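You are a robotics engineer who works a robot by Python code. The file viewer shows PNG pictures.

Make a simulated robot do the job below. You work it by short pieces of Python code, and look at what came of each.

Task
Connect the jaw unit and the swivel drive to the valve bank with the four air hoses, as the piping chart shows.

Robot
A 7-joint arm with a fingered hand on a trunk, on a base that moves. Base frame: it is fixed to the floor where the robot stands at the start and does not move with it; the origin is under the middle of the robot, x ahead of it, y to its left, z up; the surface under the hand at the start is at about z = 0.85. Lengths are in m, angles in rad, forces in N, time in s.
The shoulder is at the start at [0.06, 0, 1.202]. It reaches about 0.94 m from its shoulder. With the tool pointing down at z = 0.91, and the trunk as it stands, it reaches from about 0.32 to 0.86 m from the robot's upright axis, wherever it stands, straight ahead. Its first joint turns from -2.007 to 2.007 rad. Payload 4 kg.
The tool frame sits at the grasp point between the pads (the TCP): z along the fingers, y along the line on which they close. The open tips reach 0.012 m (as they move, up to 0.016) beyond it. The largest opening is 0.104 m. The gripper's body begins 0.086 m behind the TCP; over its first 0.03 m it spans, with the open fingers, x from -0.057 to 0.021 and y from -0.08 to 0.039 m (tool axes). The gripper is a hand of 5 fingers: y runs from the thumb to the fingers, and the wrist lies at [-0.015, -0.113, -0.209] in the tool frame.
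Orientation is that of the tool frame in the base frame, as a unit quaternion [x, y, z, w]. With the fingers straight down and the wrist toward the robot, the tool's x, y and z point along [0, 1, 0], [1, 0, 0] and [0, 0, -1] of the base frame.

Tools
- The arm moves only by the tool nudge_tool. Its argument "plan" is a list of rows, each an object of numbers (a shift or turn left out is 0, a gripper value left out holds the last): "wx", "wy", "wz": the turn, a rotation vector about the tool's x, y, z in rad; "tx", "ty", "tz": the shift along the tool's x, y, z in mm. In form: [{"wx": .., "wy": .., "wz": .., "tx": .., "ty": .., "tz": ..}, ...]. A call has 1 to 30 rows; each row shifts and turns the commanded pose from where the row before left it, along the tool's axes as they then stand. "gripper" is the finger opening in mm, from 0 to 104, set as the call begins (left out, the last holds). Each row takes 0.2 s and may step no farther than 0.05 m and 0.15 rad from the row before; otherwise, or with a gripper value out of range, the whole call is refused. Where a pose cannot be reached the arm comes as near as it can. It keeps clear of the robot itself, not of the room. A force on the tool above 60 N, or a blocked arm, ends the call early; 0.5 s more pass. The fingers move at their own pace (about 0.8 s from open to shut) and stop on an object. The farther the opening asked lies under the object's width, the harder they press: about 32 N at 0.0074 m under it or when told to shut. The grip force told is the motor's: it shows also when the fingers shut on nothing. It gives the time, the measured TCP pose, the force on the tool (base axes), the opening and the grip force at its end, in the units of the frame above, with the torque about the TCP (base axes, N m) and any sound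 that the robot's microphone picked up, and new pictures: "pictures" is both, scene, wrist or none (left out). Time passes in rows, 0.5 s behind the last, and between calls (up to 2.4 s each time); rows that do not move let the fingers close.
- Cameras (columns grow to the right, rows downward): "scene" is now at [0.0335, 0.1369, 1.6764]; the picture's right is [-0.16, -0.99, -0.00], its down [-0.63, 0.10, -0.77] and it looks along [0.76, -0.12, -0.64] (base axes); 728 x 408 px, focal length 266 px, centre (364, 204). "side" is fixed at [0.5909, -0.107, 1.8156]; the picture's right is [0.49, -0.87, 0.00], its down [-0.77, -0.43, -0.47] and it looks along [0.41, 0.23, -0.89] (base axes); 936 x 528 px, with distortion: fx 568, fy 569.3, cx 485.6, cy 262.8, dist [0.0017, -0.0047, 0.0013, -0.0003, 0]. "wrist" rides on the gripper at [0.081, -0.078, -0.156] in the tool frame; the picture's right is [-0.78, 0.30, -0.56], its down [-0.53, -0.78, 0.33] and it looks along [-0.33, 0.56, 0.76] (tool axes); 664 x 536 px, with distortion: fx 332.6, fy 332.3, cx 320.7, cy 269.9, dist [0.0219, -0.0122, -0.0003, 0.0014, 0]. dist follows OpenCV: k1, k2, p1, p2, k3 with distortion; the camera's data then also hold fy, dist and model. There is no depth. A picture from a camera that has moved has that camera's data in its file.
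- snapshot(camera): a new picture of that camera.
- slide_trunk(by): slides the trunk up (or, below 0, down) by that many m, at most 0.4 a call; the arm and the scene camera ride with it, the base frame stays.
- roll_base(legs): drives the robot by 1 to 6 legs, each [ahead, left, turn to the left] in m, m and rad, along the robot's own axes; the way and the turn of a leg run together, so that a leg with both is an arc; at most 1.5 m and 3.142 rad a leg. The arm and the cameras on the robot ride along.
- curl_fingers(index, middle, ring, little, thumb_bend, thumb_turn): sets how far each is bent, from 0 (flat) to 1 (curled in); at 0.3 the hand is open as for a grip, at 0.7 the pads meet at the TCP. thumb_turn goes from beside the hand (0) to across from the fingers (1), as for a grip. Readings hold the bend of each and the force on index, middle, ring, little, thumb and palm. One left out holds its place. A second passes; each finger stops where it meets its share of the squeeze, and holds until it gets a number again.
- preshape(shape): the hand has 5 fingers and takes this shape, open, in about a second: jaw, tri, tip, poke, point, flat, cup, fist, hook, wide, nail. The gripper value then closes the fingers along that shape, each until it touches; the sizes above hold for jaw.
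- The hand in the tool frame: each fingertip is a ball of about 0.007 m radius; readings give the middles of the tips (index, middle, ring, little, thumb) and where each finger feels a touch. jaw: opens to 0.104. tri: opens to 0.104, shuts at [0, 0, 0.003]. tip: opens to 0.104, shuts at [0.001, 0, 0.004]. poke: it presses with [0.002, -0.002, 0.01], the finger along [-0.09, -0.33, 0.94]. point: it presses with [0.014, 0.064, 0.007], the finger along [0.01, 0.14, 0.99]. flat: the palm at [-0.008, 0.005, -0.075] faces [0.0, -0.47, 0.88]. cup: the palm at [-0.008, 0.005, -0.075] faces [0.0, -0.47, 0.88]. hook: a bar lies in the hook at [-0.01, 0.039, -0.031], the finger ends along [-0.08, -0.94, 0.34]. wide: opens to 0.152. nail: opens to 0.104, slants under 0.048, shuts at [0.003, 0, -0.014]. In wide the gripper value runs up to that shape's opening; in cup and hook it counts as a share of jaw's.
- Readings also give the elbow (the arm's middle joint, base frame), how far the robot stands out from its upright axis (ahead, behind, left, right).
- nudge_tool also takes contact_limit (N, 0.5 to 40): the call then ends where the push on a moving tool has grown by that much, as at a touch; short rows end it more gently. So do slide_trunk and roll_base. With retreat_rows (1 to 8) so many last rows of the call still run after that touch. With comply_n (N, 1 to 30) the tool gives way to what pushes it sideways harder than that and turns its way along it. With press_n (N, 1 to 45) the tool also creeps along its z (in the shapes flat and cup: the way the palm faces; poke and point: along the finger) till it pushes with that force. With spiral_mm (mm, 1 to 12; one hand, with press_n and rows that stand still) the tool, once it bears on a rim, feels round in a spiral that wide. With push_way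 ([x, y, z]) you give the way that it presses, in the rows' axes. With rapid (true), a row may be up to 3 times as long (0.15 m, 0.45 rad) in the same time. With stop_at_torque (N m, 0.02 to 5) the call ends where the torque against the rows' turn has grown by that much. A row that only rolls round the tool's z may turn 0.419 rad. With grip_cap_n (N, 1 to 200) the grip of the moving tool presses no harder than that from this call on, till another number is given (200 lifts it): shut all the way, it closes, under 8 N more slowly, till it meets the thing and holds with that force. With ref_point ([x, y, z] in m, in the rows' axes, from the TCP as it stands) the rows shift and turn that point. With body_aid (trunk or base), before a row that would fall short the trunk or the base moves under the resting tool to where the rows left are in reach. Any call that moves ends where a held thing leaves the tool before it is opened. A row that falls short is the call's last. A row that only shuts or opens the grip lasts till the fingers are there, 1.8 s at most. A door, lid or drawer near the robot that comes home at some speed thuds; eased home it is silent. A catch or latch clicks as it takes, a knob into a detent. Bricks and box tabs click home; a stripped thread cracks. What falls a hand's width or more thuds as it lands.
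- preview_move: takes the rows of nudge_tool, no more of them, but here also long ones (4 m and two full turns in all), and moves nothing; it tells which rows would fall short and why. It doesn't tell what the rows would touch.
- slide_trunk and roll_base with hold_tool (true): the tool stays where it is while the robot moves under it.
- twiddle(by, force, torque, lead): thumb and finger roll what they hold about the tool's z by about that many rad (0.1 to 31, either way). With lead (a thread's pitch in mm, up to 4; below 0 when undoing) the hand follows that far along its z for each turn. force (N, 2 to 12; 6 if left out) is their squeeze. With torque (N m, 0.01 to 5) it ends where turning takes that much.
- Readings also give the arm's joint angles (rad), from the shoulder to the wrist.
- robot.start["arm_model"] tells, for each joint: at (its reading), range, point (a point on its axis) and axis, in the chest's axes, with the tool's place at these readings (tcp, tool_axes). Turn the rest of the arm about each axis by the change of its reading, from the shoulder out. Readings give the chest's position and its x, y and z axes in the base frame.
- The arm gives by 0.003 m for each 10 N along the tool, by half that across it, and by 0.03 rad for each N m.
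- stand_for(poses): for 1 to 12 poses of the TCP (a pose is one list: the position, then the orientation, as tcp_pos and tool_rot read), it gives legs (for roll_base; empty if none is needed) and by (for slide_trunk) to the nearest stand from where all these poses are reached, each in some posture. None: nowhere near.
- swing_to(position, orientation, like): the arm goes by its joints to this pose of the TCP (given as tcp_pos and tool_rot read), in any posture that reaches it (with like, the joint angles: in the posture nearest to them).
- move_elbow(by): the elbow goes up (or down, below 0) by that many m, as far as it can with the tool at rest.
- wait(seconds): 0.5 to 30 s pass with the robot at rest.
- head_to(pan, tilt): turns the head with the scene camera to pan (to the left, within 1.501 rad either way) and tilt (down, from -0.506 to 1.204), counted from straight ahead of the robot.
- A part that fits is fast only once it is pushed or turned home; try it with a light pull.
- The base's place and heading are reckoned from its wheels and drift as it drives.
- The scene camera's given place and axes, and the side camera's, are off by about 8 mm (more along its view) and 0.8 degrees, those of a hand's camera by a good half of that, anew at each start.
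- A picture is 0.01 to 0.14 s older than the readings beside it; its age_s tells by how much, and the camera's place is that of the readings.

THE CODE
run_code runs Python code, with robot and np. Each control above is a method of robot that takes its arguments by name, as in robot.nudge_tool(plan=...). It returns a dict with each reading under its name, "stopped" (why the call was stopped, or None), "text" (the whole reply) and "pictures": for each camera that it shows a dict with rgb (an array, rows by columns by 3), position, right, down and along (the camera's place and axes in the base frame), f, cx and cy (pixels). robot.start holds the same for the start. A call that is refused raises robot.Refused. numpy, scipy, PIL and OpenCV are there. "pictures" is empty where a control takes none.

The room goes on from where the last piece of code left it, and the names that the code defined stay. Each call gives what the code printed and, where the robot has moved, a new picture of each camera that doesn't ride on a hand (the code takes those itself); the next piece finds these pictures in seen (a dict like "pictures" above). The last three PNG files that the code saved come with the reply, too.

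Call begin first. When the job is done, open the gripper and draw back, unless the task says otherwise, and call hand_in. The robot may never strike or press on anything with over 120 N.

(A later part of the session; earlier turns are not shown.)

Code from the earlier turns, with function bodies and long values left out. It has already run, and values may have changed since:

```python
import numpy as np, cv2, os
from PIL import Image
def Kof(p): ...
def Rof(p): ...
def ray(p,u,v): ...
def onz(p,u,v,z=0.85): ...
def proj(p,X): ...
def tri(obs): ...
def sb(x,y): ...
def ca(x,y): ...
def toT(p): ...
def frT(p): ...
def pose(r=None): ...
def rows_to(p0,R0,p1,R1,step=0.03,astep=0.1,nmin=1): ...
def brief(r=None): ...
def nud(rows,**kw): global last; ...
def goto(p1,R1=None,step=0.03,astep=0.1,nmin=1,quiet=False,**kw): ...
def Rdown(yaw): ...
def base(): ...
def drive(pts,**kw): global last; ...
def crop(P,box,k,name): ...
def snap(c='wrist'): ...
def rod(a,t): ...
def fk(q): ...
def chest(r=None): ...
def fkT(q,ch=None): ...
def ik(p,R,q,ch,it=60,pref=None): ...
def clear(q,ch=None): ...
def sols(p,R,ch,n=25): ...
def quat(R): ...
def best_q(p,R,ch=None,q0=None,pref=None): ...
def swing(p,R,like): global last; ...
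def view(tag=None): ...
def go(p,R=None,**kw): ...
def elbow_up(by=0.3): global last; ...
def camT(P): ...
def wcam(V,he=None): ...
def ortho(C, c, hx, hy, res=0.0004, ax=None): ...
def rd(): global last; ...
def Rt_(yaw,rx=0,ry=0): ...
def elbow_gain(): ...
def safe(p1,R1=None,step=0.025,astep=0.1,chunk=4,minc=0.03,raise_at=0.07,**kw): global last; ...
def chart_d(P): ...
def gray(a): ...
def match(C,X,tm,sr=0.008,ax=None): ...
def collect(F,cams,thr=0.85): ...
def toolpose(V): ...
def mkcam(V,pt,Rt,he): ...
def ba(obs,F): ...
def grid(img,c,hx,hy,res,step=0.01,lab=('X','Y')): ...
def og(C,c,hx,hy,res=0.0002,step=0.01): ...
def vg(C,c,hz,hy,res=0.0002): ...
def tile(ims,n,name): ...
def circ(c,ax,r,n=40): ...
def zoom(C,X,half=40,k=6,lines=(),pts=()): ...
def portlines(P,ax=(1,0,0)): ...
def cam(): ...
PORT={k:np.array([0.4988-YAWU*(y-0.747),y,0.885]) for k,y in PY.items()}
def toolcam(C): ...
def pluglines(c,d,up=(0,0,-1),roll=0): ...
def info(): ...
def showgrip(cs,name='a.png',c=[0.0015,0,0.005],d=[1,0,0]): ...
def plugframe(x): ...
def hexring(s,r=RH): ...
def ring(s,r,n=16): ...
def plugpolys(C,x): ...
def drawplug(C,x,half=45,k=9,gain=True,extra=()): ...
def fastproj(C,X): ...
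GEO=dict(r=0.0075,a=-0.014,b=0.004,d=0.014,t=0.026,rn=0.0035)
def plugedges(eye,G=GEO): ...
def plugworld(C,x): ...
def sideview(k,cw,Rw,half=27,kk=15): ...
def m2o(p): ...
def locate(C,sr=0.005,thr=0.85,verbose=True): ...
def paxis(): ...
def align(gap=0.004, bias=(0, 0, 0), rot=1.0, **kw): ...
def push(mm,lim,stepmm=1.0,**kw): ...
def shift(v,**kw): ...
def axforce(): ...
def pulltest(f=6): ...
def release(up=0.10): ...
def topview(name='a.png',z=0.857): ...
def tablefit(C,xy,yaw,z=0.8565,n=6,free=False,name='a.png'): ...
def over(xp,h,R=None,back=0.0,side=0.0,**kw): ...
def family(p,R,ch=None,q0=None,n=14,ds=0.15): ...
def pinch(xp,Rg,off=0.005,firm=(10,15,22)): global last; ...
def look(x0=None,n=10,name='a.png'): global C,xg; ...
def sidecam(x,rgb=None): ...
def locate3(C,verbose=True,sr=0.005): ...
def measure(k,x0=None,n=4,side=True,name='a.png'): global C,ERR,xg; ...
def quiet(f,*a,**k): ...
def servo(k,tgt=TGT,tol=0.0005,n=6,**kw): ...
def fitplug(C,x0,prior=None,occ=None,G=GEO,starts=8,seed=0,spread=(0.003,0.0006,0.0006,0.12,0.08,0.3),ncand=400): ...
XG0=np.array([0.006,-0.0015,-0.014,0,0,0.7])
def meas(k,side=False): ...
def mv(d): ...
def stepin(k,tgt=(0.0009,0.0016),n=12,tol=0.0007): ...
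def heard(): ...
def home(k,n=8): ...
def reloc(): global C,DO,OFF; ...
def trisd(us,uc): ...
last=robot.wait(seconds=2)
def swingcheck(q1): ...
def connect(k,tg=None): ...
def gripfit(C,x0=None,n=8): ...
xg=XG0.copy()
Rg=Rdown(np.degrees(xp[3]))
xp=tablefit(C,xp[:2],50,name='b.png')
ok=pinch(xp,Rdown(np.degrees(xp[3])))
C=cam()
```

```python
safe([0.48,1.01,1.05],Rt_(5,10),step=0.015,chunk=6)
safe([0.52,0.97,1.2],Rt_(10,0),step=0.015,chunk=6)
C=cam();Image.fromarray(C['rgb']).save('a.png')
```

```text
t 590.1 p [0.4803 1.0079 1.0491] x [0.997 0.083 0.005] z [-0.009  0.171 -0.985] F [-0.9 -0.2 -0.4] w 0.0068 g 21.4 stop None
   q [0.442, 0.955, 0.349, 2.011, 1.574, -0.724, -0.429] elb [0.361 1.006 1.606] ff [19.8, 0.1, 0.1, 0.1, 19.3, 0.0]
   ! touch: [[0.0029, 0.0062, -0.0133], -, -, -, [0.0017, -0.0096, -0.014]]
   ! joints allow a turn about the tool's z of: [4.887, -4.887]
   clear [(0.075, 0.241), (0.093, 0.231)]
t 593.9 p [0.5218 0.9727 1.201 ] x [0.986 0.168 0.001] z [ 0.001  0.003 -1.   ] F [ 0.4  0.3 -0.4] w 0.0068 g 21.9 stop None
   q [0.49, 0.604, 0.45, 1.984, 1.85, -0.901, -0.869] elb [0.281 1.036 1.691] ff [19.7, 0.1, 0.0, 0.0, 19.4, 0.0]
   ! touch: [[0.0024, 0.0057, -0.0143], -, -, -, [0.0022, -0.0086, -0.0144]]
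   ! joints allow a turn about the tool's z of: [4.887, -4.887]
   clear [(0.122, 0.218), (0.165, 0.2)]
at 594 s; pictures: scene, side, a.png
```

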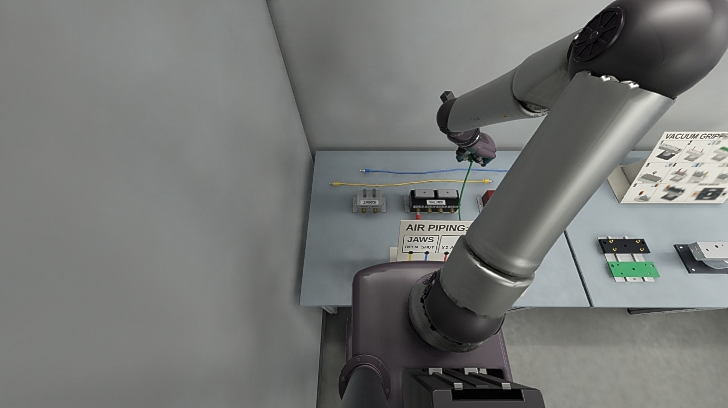

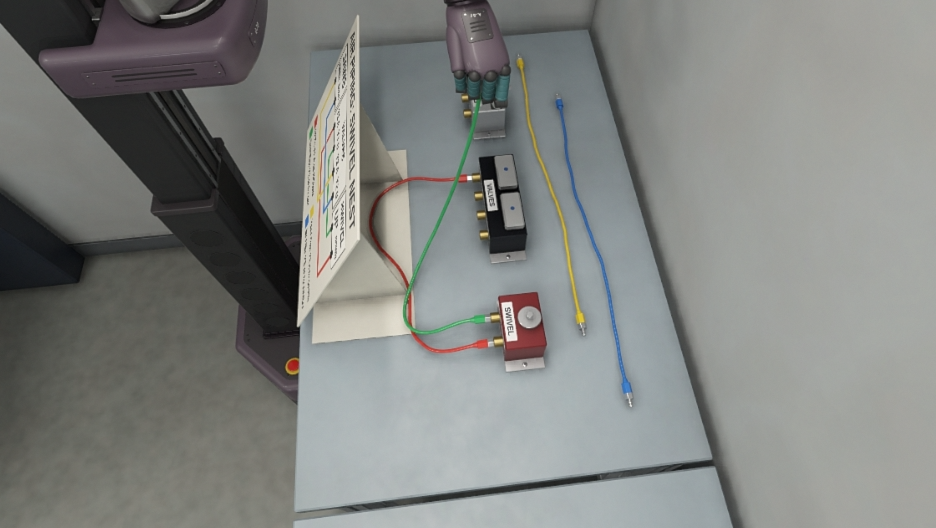

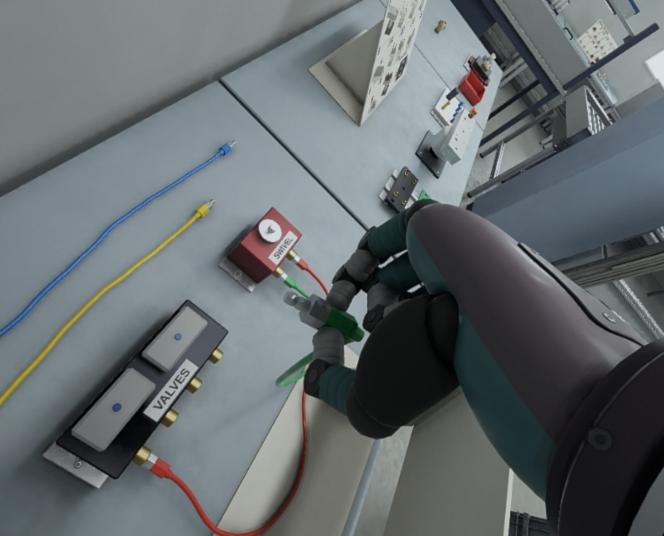

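```python
safe([0.45,0.98,1.18],Rt_(0,0),step=0.015,chunk=6)
safe([0.435,0.99,1.07],Rt_(0,5),step=0.012,chunk=5)
safe([0.49,0.95,0.99],Rt_(0,10),step=0.012,chunk=6)
C=cam();Image.fromarray(C['rgb']).save('a.png')
```

```text
t 596.2 p [0.4477 0.9782 1.178 ] x [1.    0.002 0.002] z [ 0.002 -0.004 -1.   ] F [-0.3  0.6  0. ] w 0.007 g 22.3 stop None
   q [0.471, 0.572, 0.414, 2.166, 1.838, -0.904, -0.607] elb [0.276 1.043 1.698] ff [20.2, 0.1, 0.0, 0.0, 19.9, 0.0]
   ! touch: [[0.0023, 0.0059, -0.0145], -, -, -, [0.0023, -0.0081, -0.0139]]
   ! joints allow a turn about the tool's z of: [4.887, -5.236]
   clear [(0.089, 0.257)]
t 599.3 p [0.4337 0.9879 1.0704] x [ 1.     0.002 -0.002] z [-0.002  0.084 -0.996] F [-0.7  0.2  0.5] w 0.007 g 22.4 stop None
   q [0.421, 0.878, 0.3, 2.149, 1.531, -0.771, -0.265] elb [0.352 1.016 1.624] ff [20.1, 0.1, 0.0, 0.0, 19.9, 0.0]
   ! touch: [[0.003, 0.0058, -0.0148], -, -, -, [0.0029, -0.008, -0.014]]
   ! joints allow a turn about the tool's z of: [4.887, -1.92]
   clear [(0.067, 0.263), (0.052, 0.272)]
t 602.4 p [0.4892 0.9493 0.9882] x [ 1.    -0.006 -0.004] z [-0.003  0.173 -0.985] F [-0.9  0.1 -0.3] w 0.007 g 21.9 stop None
   q [0.503, 1.136, 0.264, 1.836, 1.522, -0.668, -0.428] elb [0.381 0.976 1.547] ff [20.2, 0.0, 0.0, 0.0, 19.9, 0.0]
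   ! touch: [[0.003, 0.0062, -0.0152], -, -, -, [0.002, -0.008, -0.0142]]
   ! joints allow a turn about the tool's z of: [5.061, -4.712]
   clear [(0.077, 0.243), (0.1, 0.215)]
at 603 s; pictures: scene, side, a.png
```

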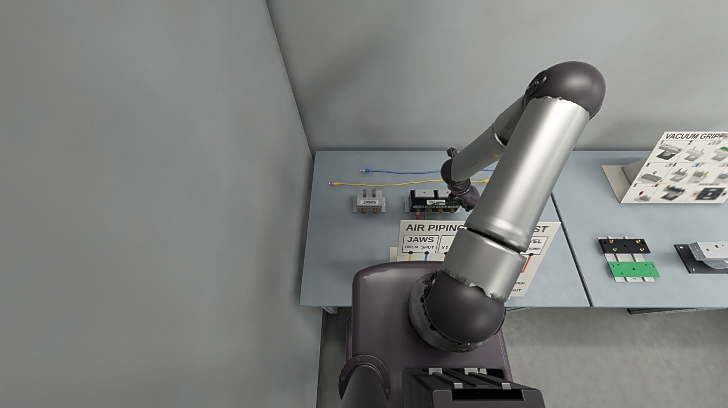

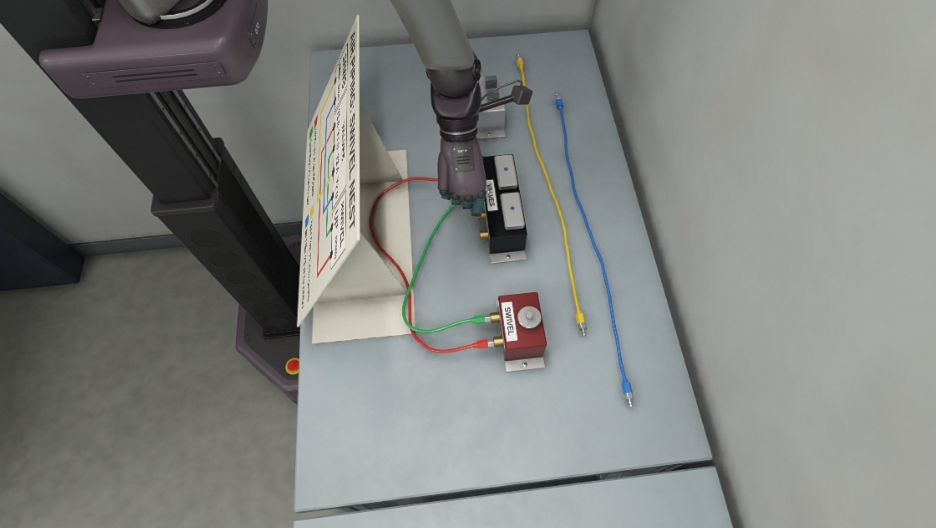

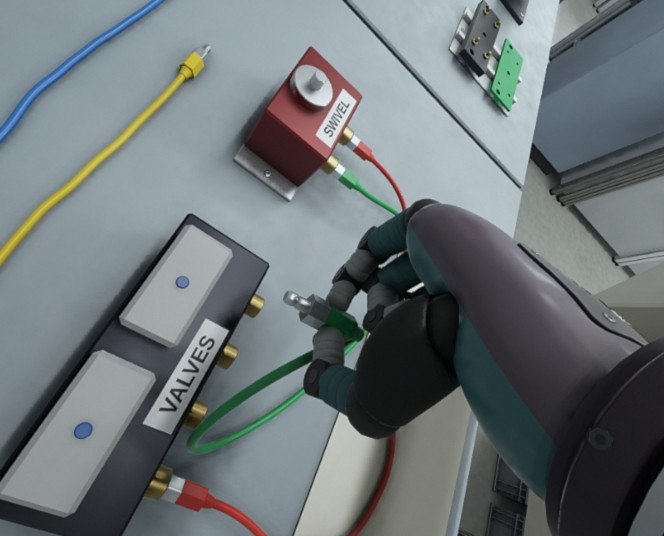

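```python
safe([0.46,1.0,1.07],Rt_(0,0),step=0.015,chunk=6)
safe([0.44,1.2,1.0],Rt_(5,0),step=0.015,chunk=6)
safe([0.385,1.265,0.95],Rt_(10,0),step=0.012,chunk=4)
safe([0.37,1.28,0.885],Rt_(10,0),step=0.012,chunk=4)
topview('b.png')
```

```text
t 605.4 p [0.4586 1.002  1.0697] x [1.    0.003 0.001] z [ 0.001 -0.002 -1.   ] F [ 0.  -0.5  0.3] w 0.007 g 22.4 stop None
   q [0.33, 0.92, 0.321, 2.072, 1.6, -0.892, -0.267] elb [0.371 1.036 1.616] ff [20.2, 0.0, 0.0, 0.1, 20.0, 0.0]
   ! touch: [[0.0026, 0.0063, -0.0142], -, -, -, [0.0018, -0.0077, -0.0138]]
   ! joints allow a turn about the tool's z of: [4.712, -2.094]
   clear [(0.088, 0.232), (0.077, 0.247)]
t 610.8 p [0.4403 1.197  1.0006] x [ 0.996  0.085 -0.   ] z [ 0.    -0.004 -1.   ] F [ 0.1 -0.1  0.4] w 0.007 g 21.9 stop None
   q [-0.089, 1.218, 0.485, 1.908, 1.717, -1.103, 0.024] elb [0.435 1.156 1.526] ff [20.0, 0.0, 0.0, 0.1, 19.8, 0.1]
   ! touch: [[0.0031, 0.0057, -0.0154], -, -, -, [0.0019, -0.008, -0.0141]]
   ! joints allow a turn about the tool's z of: [4.189, -6.283]
   clear [(0.067, 0.254), (0.058, 0.267), (0.086, 0.204)]
t 614.3 p [0.3857 1.2647 0.9497] x [0.984 0.177 0.001] z [ 0.002 -0.003 -1.   ] F [ 0.6  0.3 -1.1] w 0.007 g 21.9 stop None
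   q [-0.302, 1.391, 0.508, 1.85, 1.676, -1.131, 0.201] elb [0.435 1.229 1.468] ff [20.1, 0.1, 0.0, 0.0, 20.0, 0.0]
   ! touch: [[0.002, 0.0063, -0.015], -, -, -, [0.0023, -0.0077, -0.0144]]
   ! joints allow a turn about the tool's z of: [4.014, -6.283]
   clear [(0.091, 0.183), (0.099, 0.162), (0.107, 0.139)]
t 616.5 p [0.3687 1.2816 0.8846] x [0.984 0.177 0.003] z [ 0.002  0.004 -1.   ] F [-0.5 -0.1 -0.2] w 0.006 g 22.0 stop None
   q [-0.377, 1.567, 0.475, 1.707, 1.628, -1.098, 0.251] elb [0.434 1.257 1.404] ff [21.2, 0.1, 0.1, 0.0, 21.1, 0.0]
   ! touch: [[0.0026, 0.005, -0.014], -, -, -, [0.0012, -0.0087, -0.0133]]
   ! joints allow a turn about the tool's z of: [4.014, -6.283]
   clear [(0.117, 0.132), (0.113, 0.126)]
at 617 s; pictures: scene, side, b.png
```

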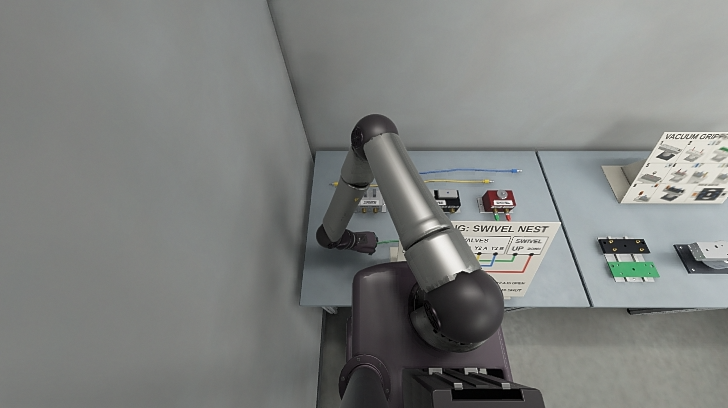

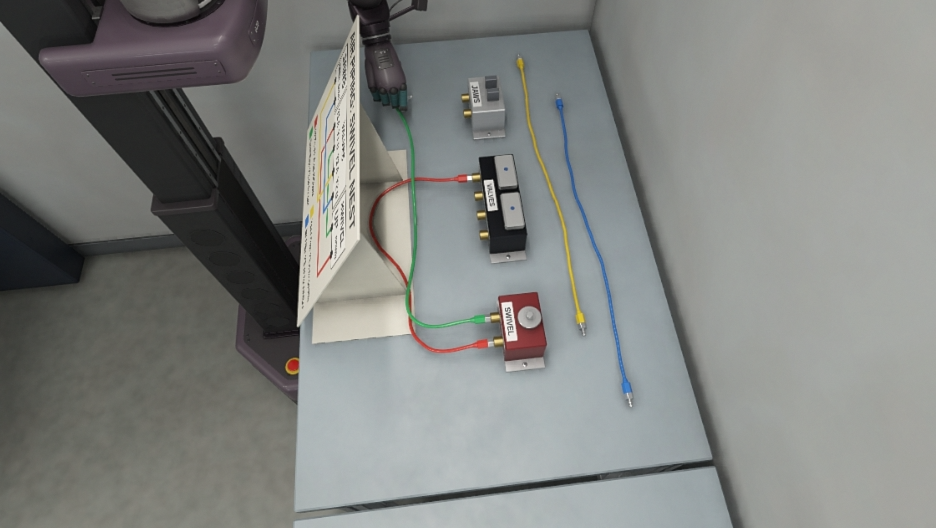

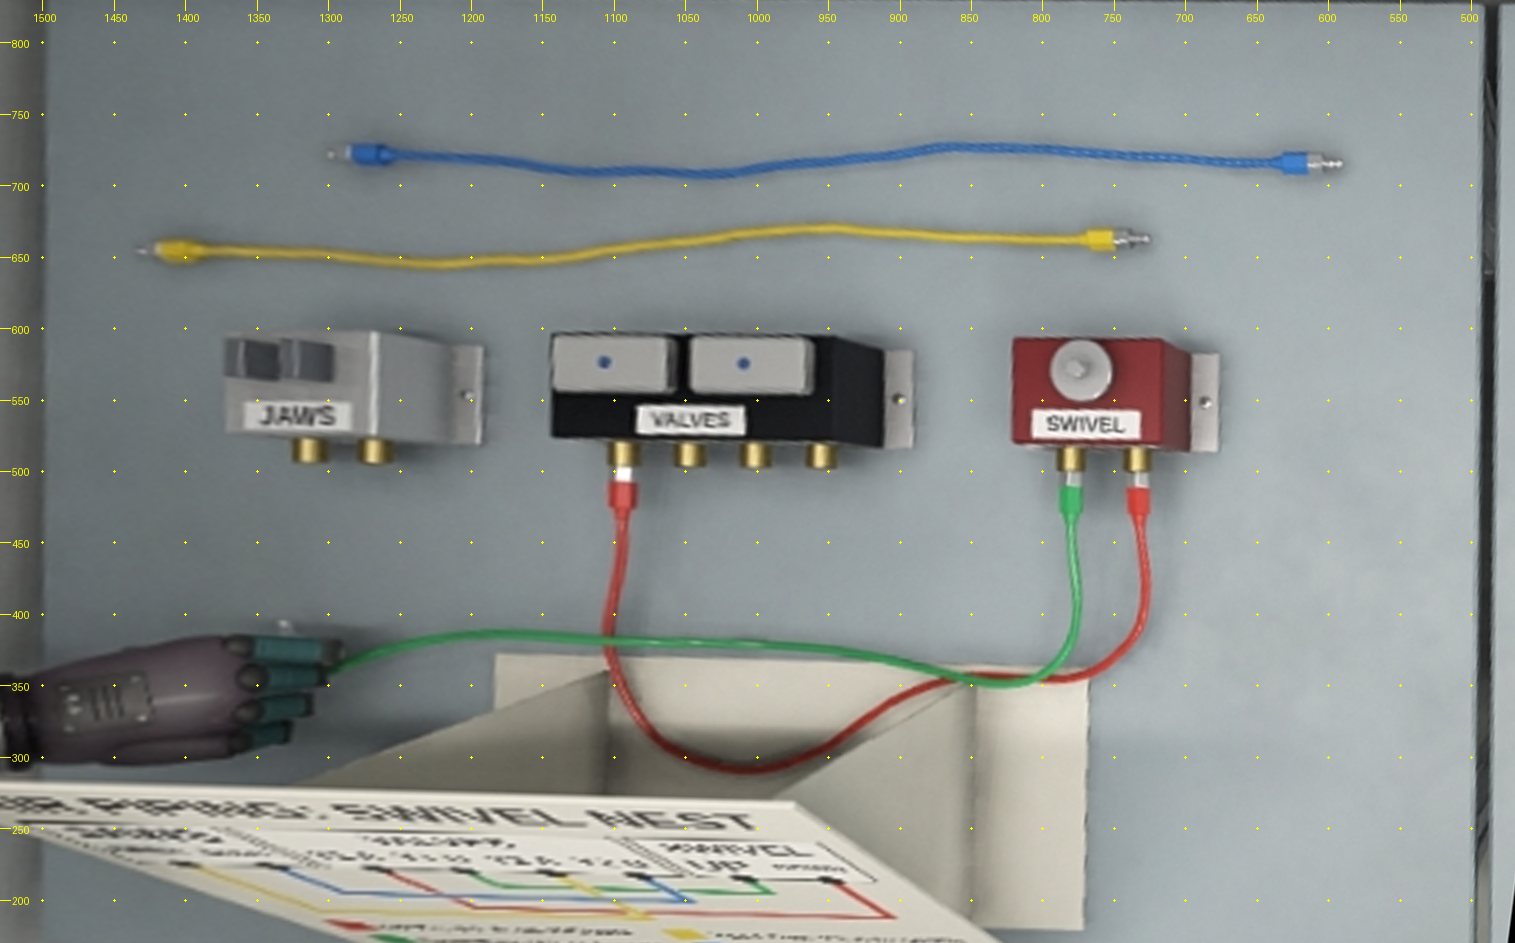

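```python
safe([0.45,1.26,0.885],Rt_(10,0),step=0.012,chunk=8)
safe([0.465,1.22,0.91],Rt_(10,0),step=0.012,chunk=8)
safe([0.48,1.19,0.935],Rt_(10,0),step=0.012,chunk=8)
safe([0.505,1.14,0.94],Rt_(10,0),step=0.012,chunk=8)
topview('b.png')
safe([0.50,1.06,0.94],Rt_(10,8),step=0.012,chunk=8)
topview('a.png')
```

```text
t 618.6 p [0.4485 1.2579 0.8838] x [0.986 0.168 0.   ] z [-0.     0.004 -1.   ] F [0.3 0.3 0.1] w 0.006 g 22.1 stop None
   q [-0.269, 1.548, 0.44, 1.573, 1.653, -1.082, 0.023] elb [0.446 1.221 1.411] ff [21.2, 0.0, 0.1, 0.0, 21.1, 0.0]
   ! touch: [[0.0029, 0.0051, -0.0144], -, -, -, [0.0022, -0.0087, -0.0139]]
   ! joints allow a turn about the tool's z of: [4.189, -6.283]
   clear [(0.113, 0.148)]
t 620.0 p [0.4681 1.2219 0.9097] x [ 0.984  0.177 -0.005] z [-0.004 -0.005 -1.   ] F [-0.5 -0.1 -0.1] w 0.006 g 22.2 stop None
   q [-0.188, 1.463, 0.408, 1.648, 1.628, -1.058, -0.026] elb [0.448 1.191 1.438] ff [21.2, 0.0, 0.1, 0.0, 21.0, 0.1]
   ! touch: [[0.0029, 0.0048, -0.0145], -, -, -, [0.0013, -0.009, -0.0145]]
   ! joints allow a turn about the tool's z of: [4.189, -6.283]
   clear [(0.106, 0.184)]
t 621.4 p [0.4784 1.189  0.935 ] x [ 0.986  0.168 -0.004] z [-0.004 -0.    -1.   ] F [ 0.5  0.3 -0.1] w 0.006 g 22.0 stop None
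   q [-0.113, 1.379, 0.391, 1.724, 1.614, -1.026, -0.058] elb [0.446 1.165 1.474] ff [21.4, 0.1, 0.0, 0.0, 21.4, 0.1]
   ! touch: [[0.0023, 0.005, -0.0137], -, -, -, [0.0022, -0.0089, -0.0137]]
   ! joints allow a turn about the tool's z of: [4.363, -6.283]
   clear [(0.1, 0.216)]
t 622.9 p [0.5049 1.1398 0.94  ] x [0.984 0.177 0.004] z [ 0.004  0.    -1.   ] F [-0.4 -0.7  0.2] w 0.006 g 22.4 stop None
   q [-0.021, 1.342, 0.333, 1.728, 1.559, -0.965, -0.129] elb [0.445 1.137 1.482] ff [21.5, 0.0, 0.0, 0.0, 21.3, 0.0]
   ! touch: [[0.0031, 0.0055, -0.0139], -, -, -, [0.0019, -0.0086, -0.0141]]
   ! joints allow a turn about the tool's z of: [4.538, -6.283]
   clear [(0.097, 0.22)]
t 624.8 p [0.4995 1.061  0.9417] x [ 0.984  0.178 -0.003] z [-0.028  0.138 -0.99 ] F [ 0.7 -1.5 -0.2] w 0.006 g 22.2 stop None
   q [0.201, 1.278, 0.253, 1.806, 1.422, -0.728, -0.209] elb [0.434 1.059 1.506] ff [21.3, 0.0, 0.1, 0.0, 21.2, 0.1]
   ! touch: [[0.0031, 0.0049, -0.0141], -, -, -, [0.0019, -0.0091, -0.0142]]
   ! joints allow a turn about the tool's z of: [4.887, -1.92]
   clear [(0.092, 0.218)]
at 625 s; pictures: scene, side, b.png, a.png
```

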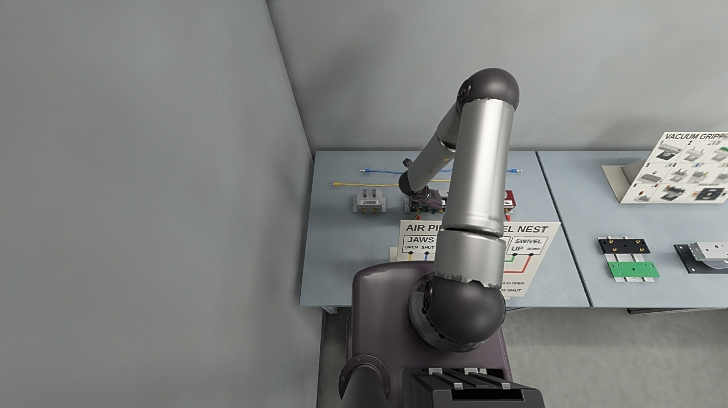

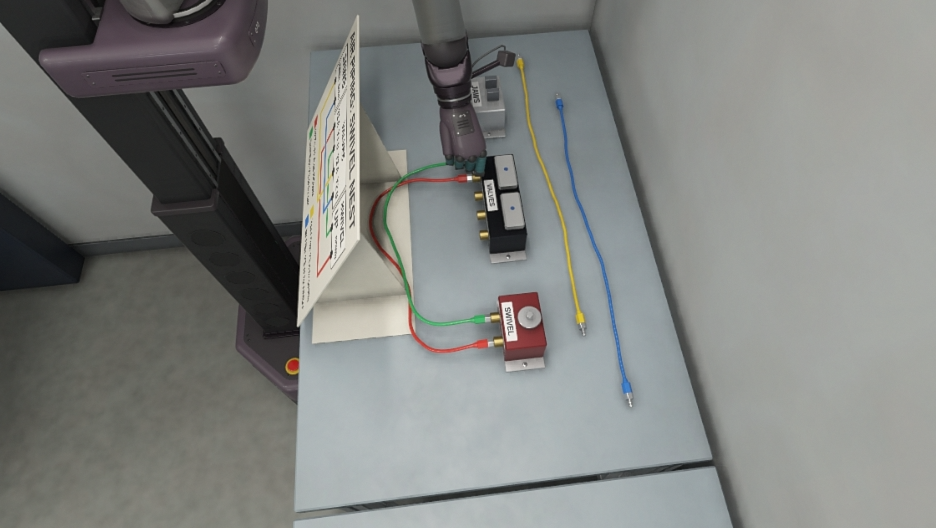

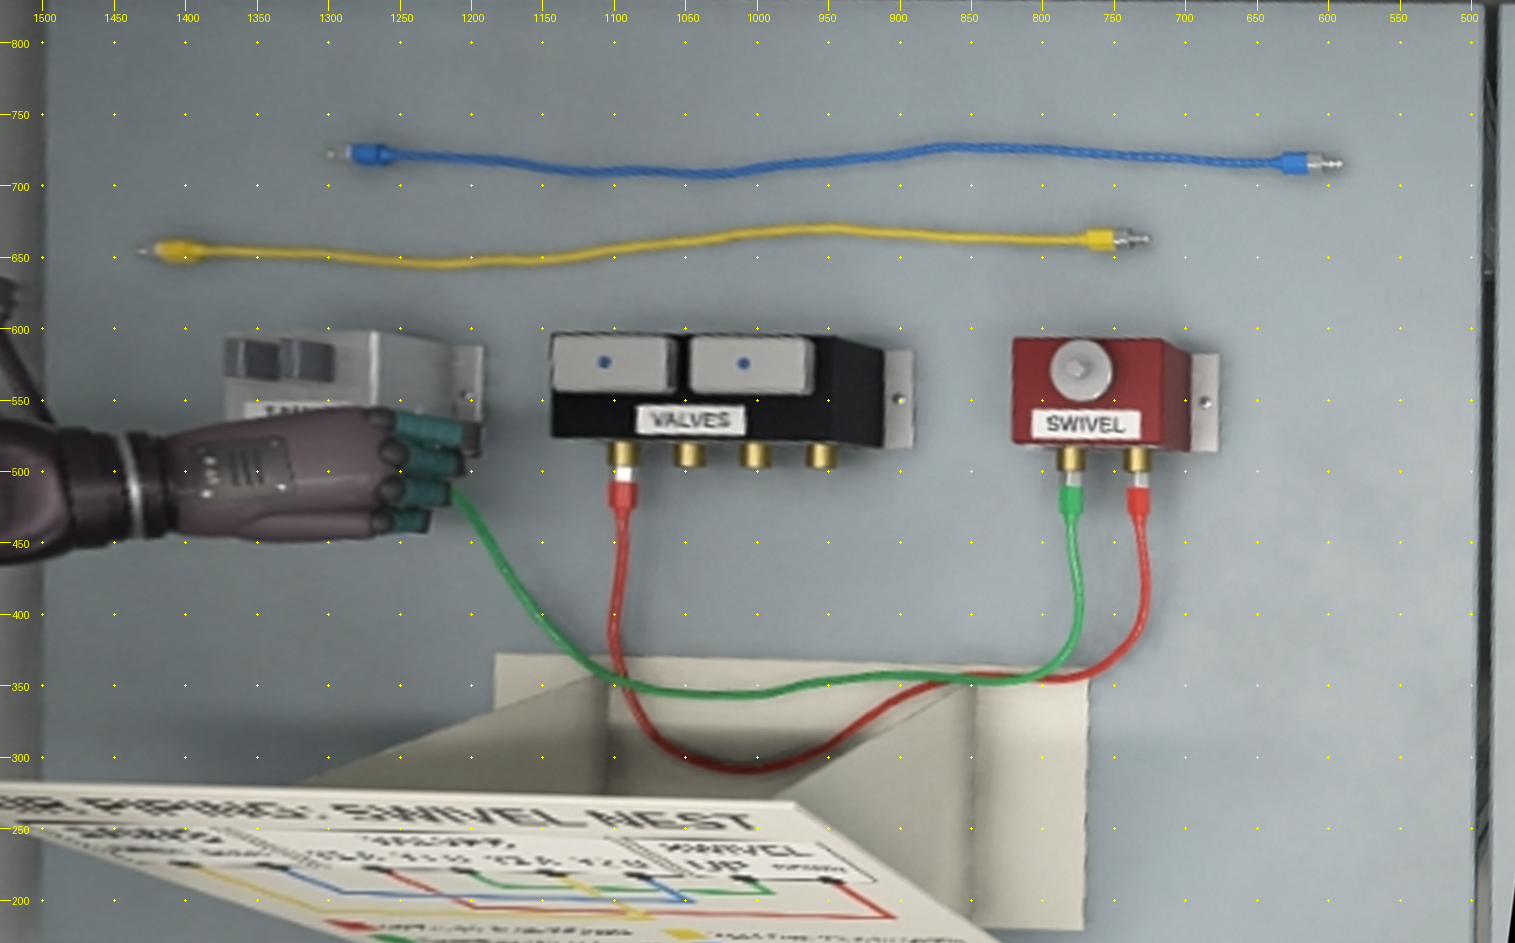

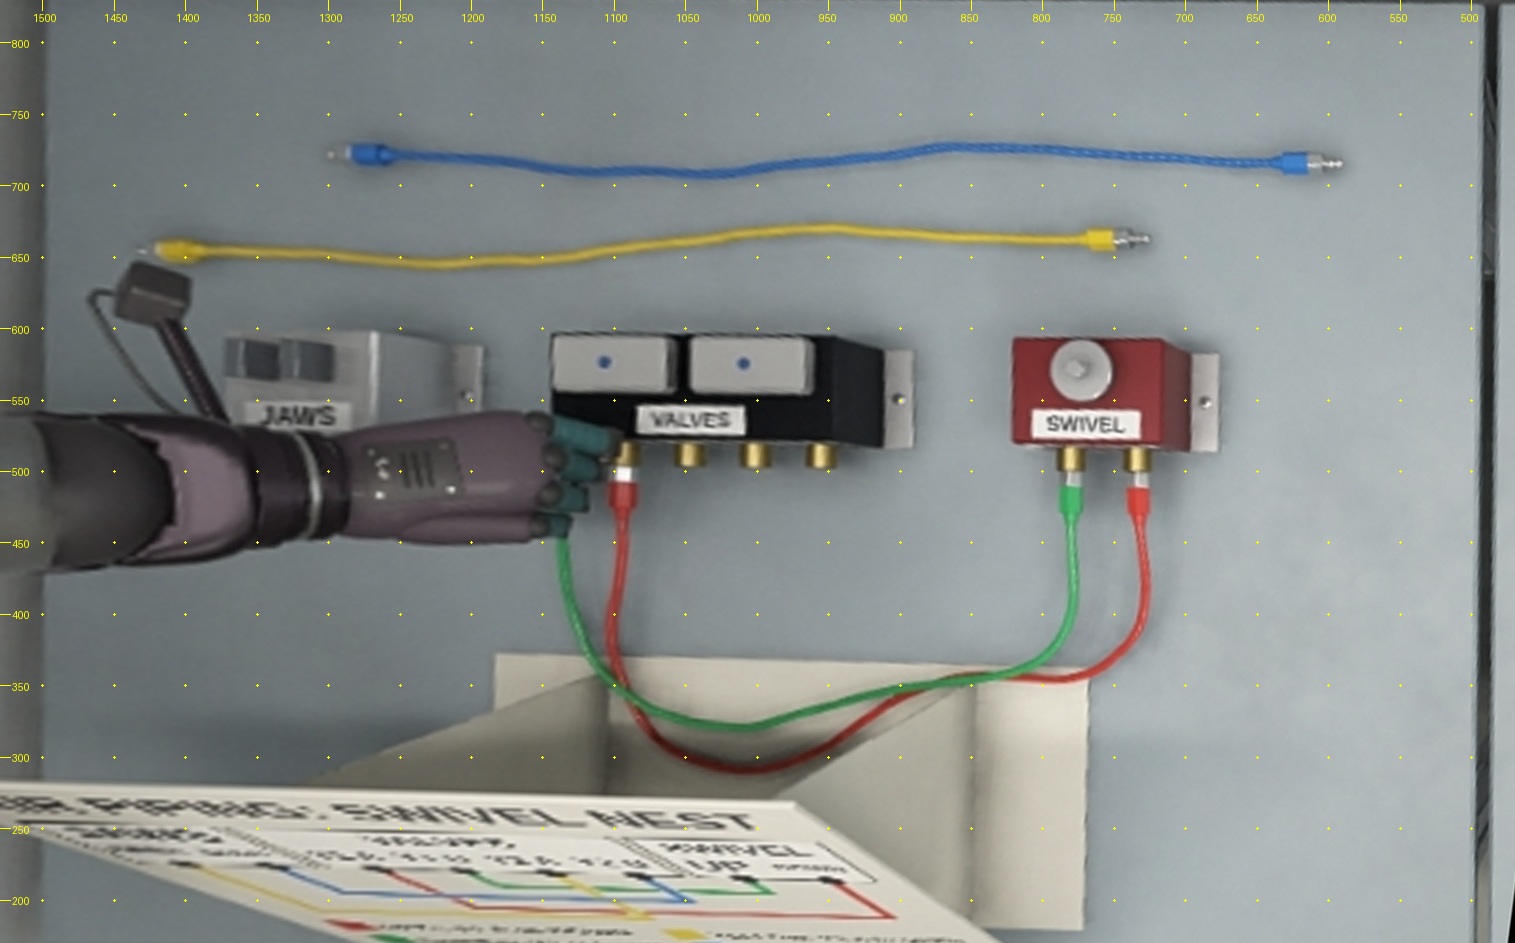

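```python
def prepos(k,R,gap=0.014):
    c,Rp=plugframe(xg);return m2o(PORT[k])-gap*paxis()-R@(c+Rp[:,0]*GEO['t'])
def tgt_now():
    b=pose()[1]@np.array([0,-0.0011,-0.0015]);return (float(b[1]),float(b[2]))
look(XG0,name='b.png')
R=Rt_(-3,18);pp=prepos('Y1B',R);print(pp)
safe([0.485,1.02,0.94],Rt_(3,14),step=0.012,chunk=8)
safe(pp+[0,-0.003,0.045],R,step=0.012,chunk=8)
goto(pp,R,step=0.008,contact_limit=4)
measure('Y1B',n=8);print(tgt_now(),clear(last['joint angles']))
Image.fromarray(C['rgb']).save('b.png')
```

```text
fit -141.9 [  6.6  -2.9 -14.5] [-4.9 -0.1 39.4] tip [ 32.5  -5.1 -14.4]
  fit -141.9 [  6.5  -2.8 -14.3] [-4.9 -0.3 39.4] tip [ 32.4  -5.  -14.2]
  fit -141.8 [  6.6  -2.8 -14.4] [-4.9 -0.2 39.3] tip [ 32.5  -5.  -14.3]
[0.4552 1.0247 0.8697]
t 627.6 p [0.4864 1.0203 0.9402] x [0.999 0.052 0.005] z [-0.007  0.242 -0.97 ] F [0.4 0.5 0.2] w 0.006 g 22.1 stop None
   q [0.353, 1.257, 0.232, 1.817, 1.438, -0.597, -0.246] elb [0.417 1.016 1.511] ff [20.0, 0.0, 0.0, 0.1, 20.0, 0.0]
   ! touch: [[0.0044, 0.0056, -0.0137], -, -, -, [0.0028, -0.0087, -0.0136]]
   ! joints allow a turn about the tool's z of: [4.887, -1.745]
   clear [(0.087, 0.223)]
t 628.9 p [0.454  1.0208 0.914 ] x [ 0.999 -0.055 -0.   ] z [ 0.017  0.31  -0.951] F [ 0.3 -0.3 -0.9] w 0.006 g 22.0 stop None
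   q [0.414, 1.319, 0.232, 1.838, 1.363, -0.55, -0.112] elb [0.413 0.993 1.49 ] ff [20.2, 0.0, 0.0, 0.0, 20.0, 0.0]
   ! touch: [[0.004, 0.0048, -0.0143], -, -, -, [0.0034, -0.0092, -0.0131]]
   ! joints allow a turn about the tool's z of: [4.887, -6.283]
   clear [(0.063, 0.249)]
t 631.2 p [0.4549 1.0253 0.8688] x [ 0.999 -0.052  0.   ] z [ 0.016  0.31  -0.951] F [ 0.1 -0.5  0.3] w 0.006 g 22.1 stop None
   q [0.393, 1.449, 0.216, 1.738, 1.3, -0.548, -0.051] elb [0.428 0.995 1.446] ff [20.3, 0.1, 0.1, 0.0, 19.9, 0.0]
   ! touch: [[0.0035, 0.0051, -0.0137], -, -, -, [0.0028, -0.009, -0.0142]]
   ! joints allow a turn about the tool's z of: [4.887, -6.283]
  fit -127.8 [  7.7  -3.4 -15.1] [-5.5  1.  40.3] tip [ 33.6  -5.9 -15.6]
  fit -127.8 [  7.6  -3.3 -15. ] [-5.4  1.  40. ] tip [ 33.5  -5.7 -15.4]
  fit -127.6 [  7.5  -3.2 -14.8] [-5.4  0.9 40.1] tip [ 33.4  -5.6 -15.3]
  locate3 [ 0.8 -0.4 -0.9] sd [0.1 0.1 0.2] n 52 3 edge 0.17 rms 0.74
  tip-port mm [-14.4   1.2   1.6] yaw,pitch deg [2.5 2.7]
(0.0005796046269944496, 0.0017672504385289434) (0.062, 0.251)
at 632 s; pictures: scene, side, a.png, b.png
```

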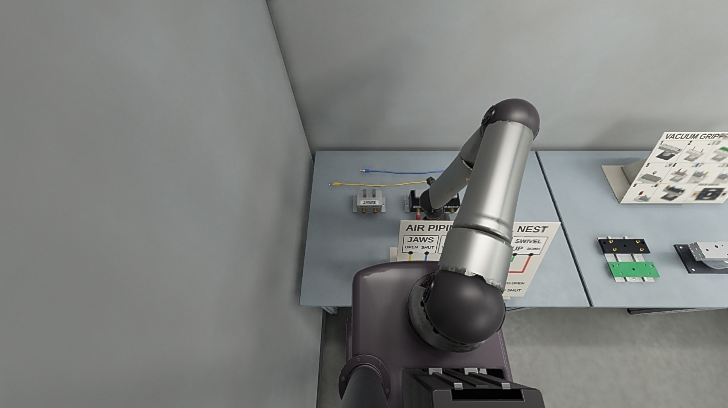

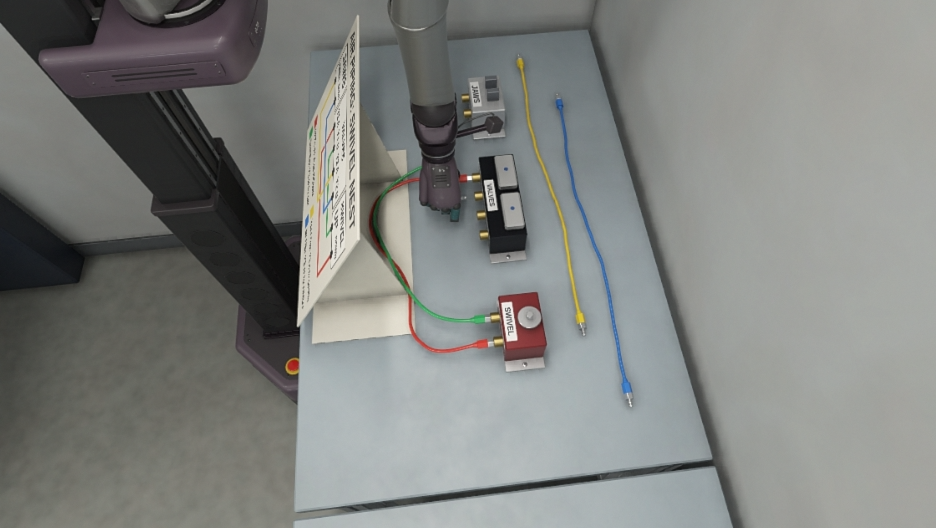

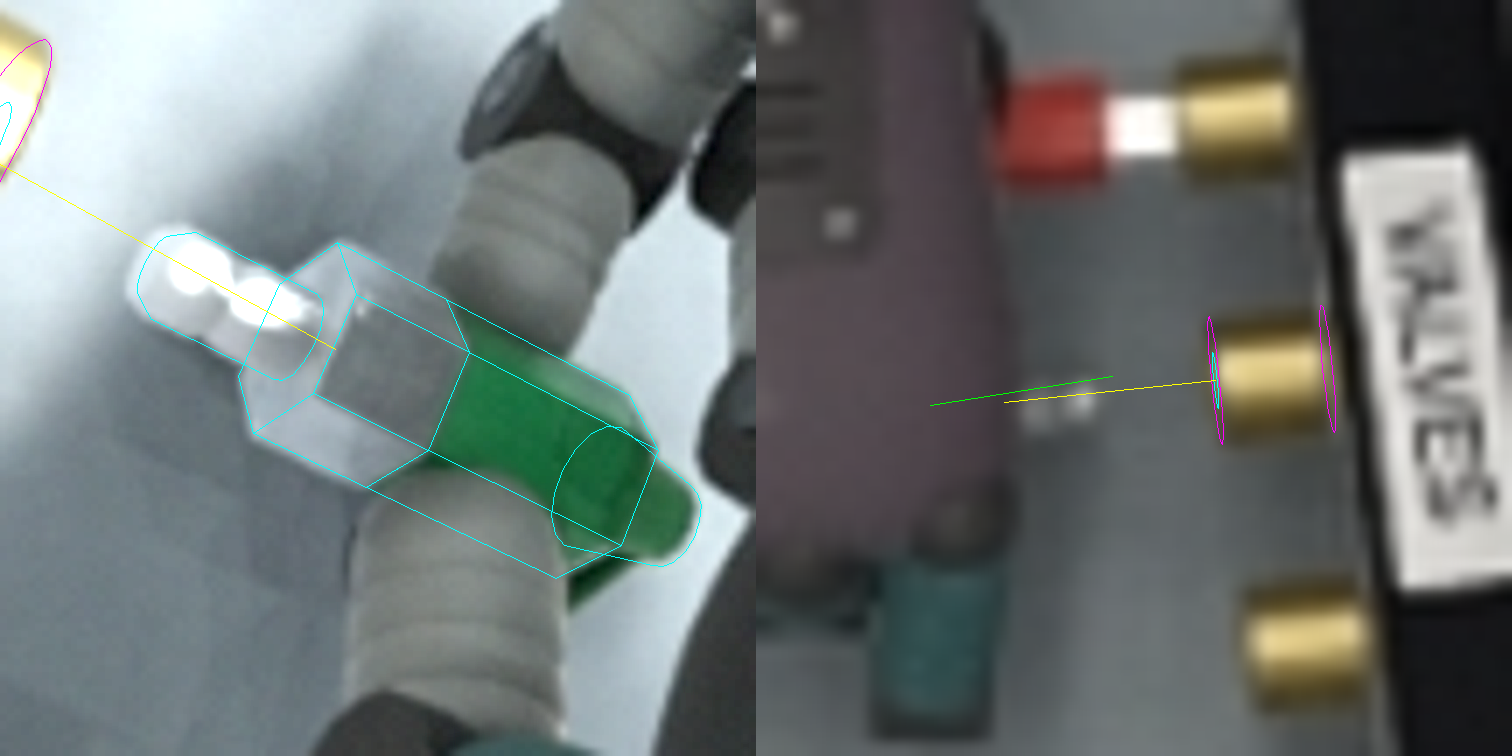

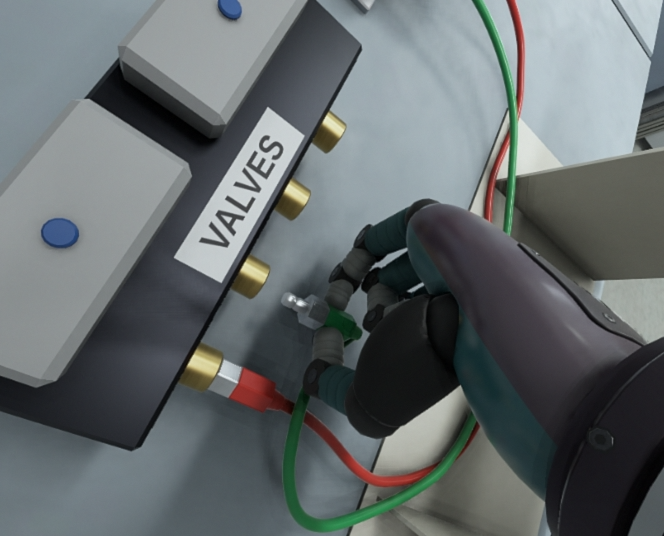

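```python
def stepin(k,tgt,n=12,tol=0.0009):
    for i in range(n):
        e,dd=meas(k);d=np.r_[0,tgt]-e;lat=np.hypot(d[1],d[2])
        if e[0]>0.0005 and lat<0.002:return True
        if lat>0.01:print('  far');return False
        if axforce()<-0.9 and e[0]>-0.0018:print('  rim');mv(np.array([-0.0025,0,0]));continue
        if e[0]<-0.0035:d[0]=-0.0025-e[0];d[1:]*=0.7
        elif lat>tol:d[0]=min(0.0003,-0.0015-e[0]);d[1:]*=0.65
        else:d[0]=0.0025-e[0]*0.7;d[1:]*=0.5
        mv(d)
    return False
print(connect('Y1B',(0.0006,0.0019)))
```

```text
t 632.5 p [0.4625 1.0264 0.8725] x [ 0.994 -0.096 -0.049] z [-0.017  0.31  -0.95 ] F [-0.5 -0.2 -0.5] w 0.006 g 22.1 stop None
   q [0.393, 1.445, 0.241, 1.686, 1.511, -0.574, -0.23] elb [0.426 0.995 1.448] ff [20.1, 0.1, 0.1, 0.0, 20.0, 0.0]
   ! touch: [[0.0037, 0.0066, -0.0149], -, -, -, [0.003, -0.0093, -0.0138]]
   ! joints allow a turn about the tool's z of: [4.887, -6.283]
  m [-4.7  0.9  2.8] [1.  0.3] F [-0.2  0.1  0.3] tcp [0.4622 1.026  0.8723] g [  8.3  -3.7 -15.7] [-7.  1. 41.] -132.8  [ 0.1 -0.2  0.3] 
  m [-3.7  0.5  0.4] [ 0.4 -0.7] F [-0.2  0.3  0.2] tcp [0.4643 1.0263 0.8709] g [  7.2  -2.9 -14.4] [-6.  0. 39.] -135.8  [ 0.1  0.1 -0.6] 
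  m [-1.9 -0.1  0.7] [ 0.6 -0.5] F [-0.   0.2  0.2] tcp [0.4663 1.0259 0.8719] g [  7.1  -2.7 -14. ] [-6.  0. 40.] -125.6  [ 0.1  0.3 -0.3] 
  m [-0.9 -0.   1.3] [ 0.6 -0.5] F [ 0.3 -0.3  0.2] tcp [0.4676 1.0256 0.8726] g [  7.1  -2.7 -14.1] [-6.  0. 40.] -119.2  [ 0.4 -0.1  0. ] 
  m [1.6 0.5 2.1] [ 0.4 -0.9] F [-1.1 -0.7 -0.3] tcp [0.4714 1.0265 0.8743] g [  6.9  -2.4 -13.8] [-6.  0. 39.] -113.2  [ 1.5 -0.1  0.4] 
t 641.5 p [0.4769 1.0253 0.8728] x [ 0.994 -0.097 -0.049] z [-0.017  0.31  -0.951] F [-5.9 -1.3  1. ] w 0.006 g 22.3 stop None
   q [0.396, 1.45, 0.26, 1.644, 1.566, -0.592, -0.3] elb [0.426 0.992 1.446] ff [20.7, 0.1, 0.1, 0.1, 20.3, 0.0]
   ! touch: [[0.0035, 0.0058, -0.0136], -, -, -, [0.0023, -0.0077, -0.0143]]
   ! joints allow a turn about the tool's z of: [4.887, -1.745]
  m [7.3 0.1 3.9] [1.5 2.3] F [-7.1 -0.3  0.7] tcp [0.4768 1.0253 0.8721] g [  6.8  -3.1 -15.3] [-8.  3. 39.] -111.1  [ 1.2 -0.1 -0.6] 
  m [7.6 0.3 4.3] [1.9 2. ] F [-6.2  0.8  0.7] tcp [0.4765 1.0258 0.8725] g [  6.5  -2.8 -15.9] [-8.  2. 39.] -110.9  [ 0.2  0.1 -0.3] 
  push [-11.1  -2.    0. ] [] None 0.0057
  m [6.9 0.9 2. ] [2.6 0.5] F [-11.8  -1.1  -0.2] tcp [0.4781 1.0265 0.8733] g [  4.4  -1.7 -14.1] [-8.  1. 43.] -105.8  [0.3 0.2 0.2] sd 
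  push [-11.7  -2.   -0.6] ['heard: snap'] None 0.0054
  m [ 5.2  0.7 10.8] [-2.6 17. ] F [-12.6  -2.2  -0.4] tcp [0.483  1.0271 0.8728] g [ -1.   -2.7 -14.7] [-9. 18. 52.] -106.1  [ 0.4 -0.1 -0.4] 
   ax -12.6 [0.4835 1.0273 0.8728]
   ax -3.0 [0.4829 1.0282 0.8717]
   ax 4.1 [0.4811 1.0267 0.8725]
   ax 5.8 [0.4809 1.0268 0.8726]
  m [ 4.7  0.9 11. ] [-4.3 17.1] F [ 5.4 -2.4 -2.5] tcp [0.4809 1.0274 0.8731] g [  0.8  -3.2 -14.6] [-7. 19. 47.] -108.5  [ 0.5 -0.5 -0.3] 
came out
at 654 s; pictures: scene, side, a.png
```

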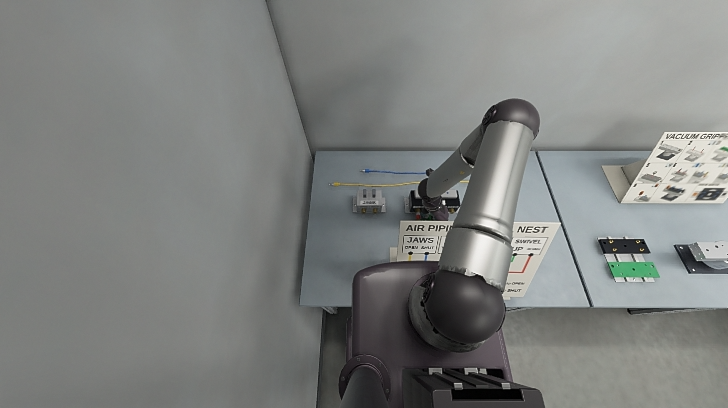

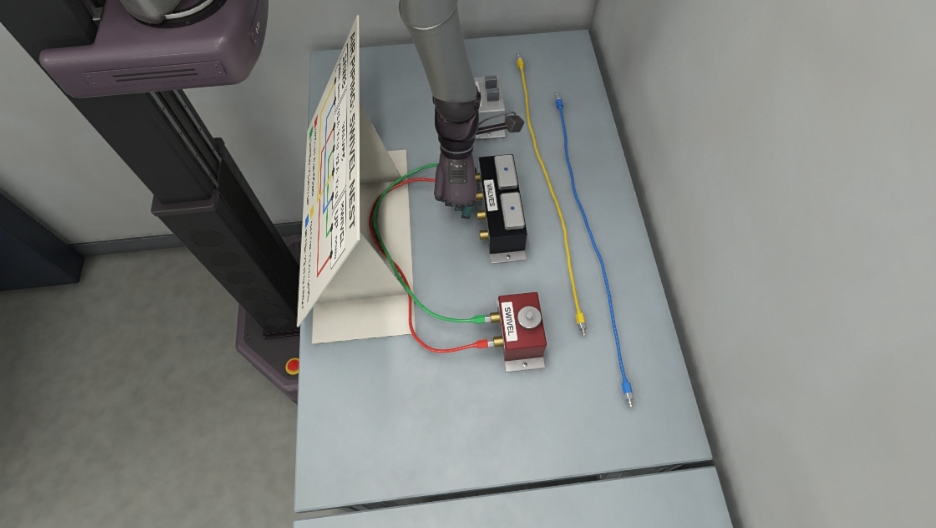

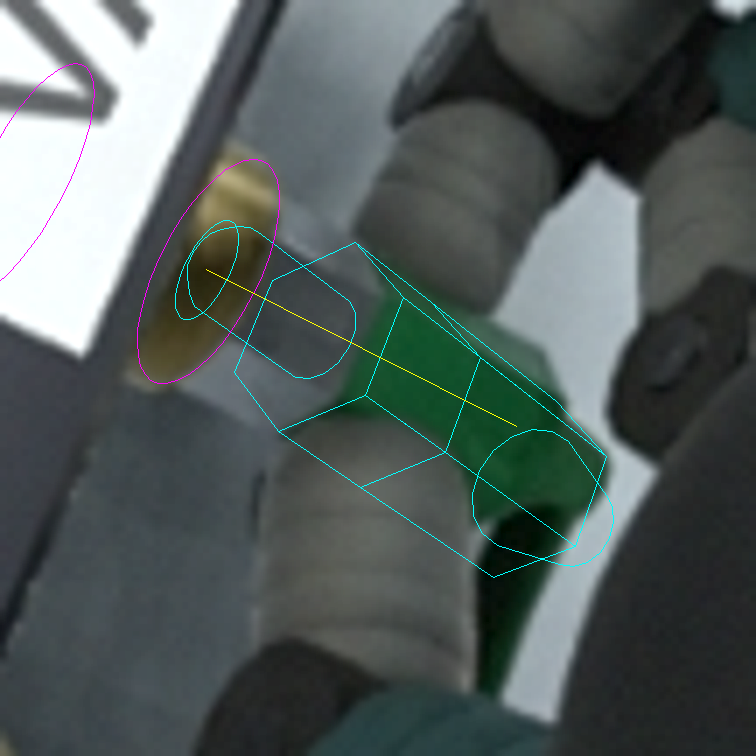

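```python
def release(up=0.10,g=23):
    for i in range(3):
        a=axforce()
        if abs(a)<2:break
        shift(paxis()*float(a*0.45));rd()
    nud([{}]*4,gripper=g,grip_cap_n=200);brief()
    p,R=pose();goto(p+[-0.002,0,0]-R[:,2]*0.025,step=0.006,quiet=True,contact_limit=6)
    if last['stopped']:brief();return False
    p,R=pose();return safe(p+[0,0,up-0.025],step=0.02)
release(0.13)
safe([0.56,1.15,1.03],Rdown(30))
topview('b.png');C=cam();Image.fromarray(C['rgb']).save('a.png')
```

```text
t 657.5 p [0.4803 1.0286 0.873 ] x [ 0.994 -0.099 -0.05 ] z [-0.017  0.31  -0.951] F [-0.1  0.2  0. ] w 0.0232 g 0.1 stop None
   q [0.393, 1.452, 0.269, 1.632, 1.581, -0.599, -0.314] elb [0.427 0.992 1.445] ff [0.1, 0.0, 0.0, 0.0, 0.0, 0.1]
   ! mean force: [-0.55, -0.56, 0.24]
   ! joints allow a turn about the tool's z of: [4.887, -1.745]
t 661.2 p [0.4774 1.0215 1.0022] x [ 0.994 -0.097 -0.049] z [-0.017  0.31  -0.951] F [-0.2 -0.4  0.9] w 0.0232 g 0.0 stop None
   q [0.49, 1.098, 0.374, 1.888, 1.752, -0.679, -0.485] elb [0.378 0.981 1.562] ff [0.0, 0.1, 0.1, 0.1, 0.1, 0.0]
   ! joints allow a turn about the tool's z of: [4.887, -5.061]
   clear [(0.098, 0.215), (0.103, 0.216)]
t 664.8 p [0.5595 1.1474 1.0281] x [ 0.866  0.5   -0.002] z [-0.    -0.003 -1.   ] F [ 0.1  0.5 -0.1] w 0.0232 g 0.0 stop None
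   q [0.028, 1.107, 0.367, 1.82, 1.464, -0.911, -0.447] elb [0.418 1.118 1.56 ] ff [0.1, 0.1, 0.1, 0.1, 0.0, 0.0]
   ! joints allow a turn about the tool's z of: [4.887, -4.887]
   clear [(0.12, 0.199), (0.129, 0.202)]
at 665 s; pictures: scene, side, b.png, a.png
```

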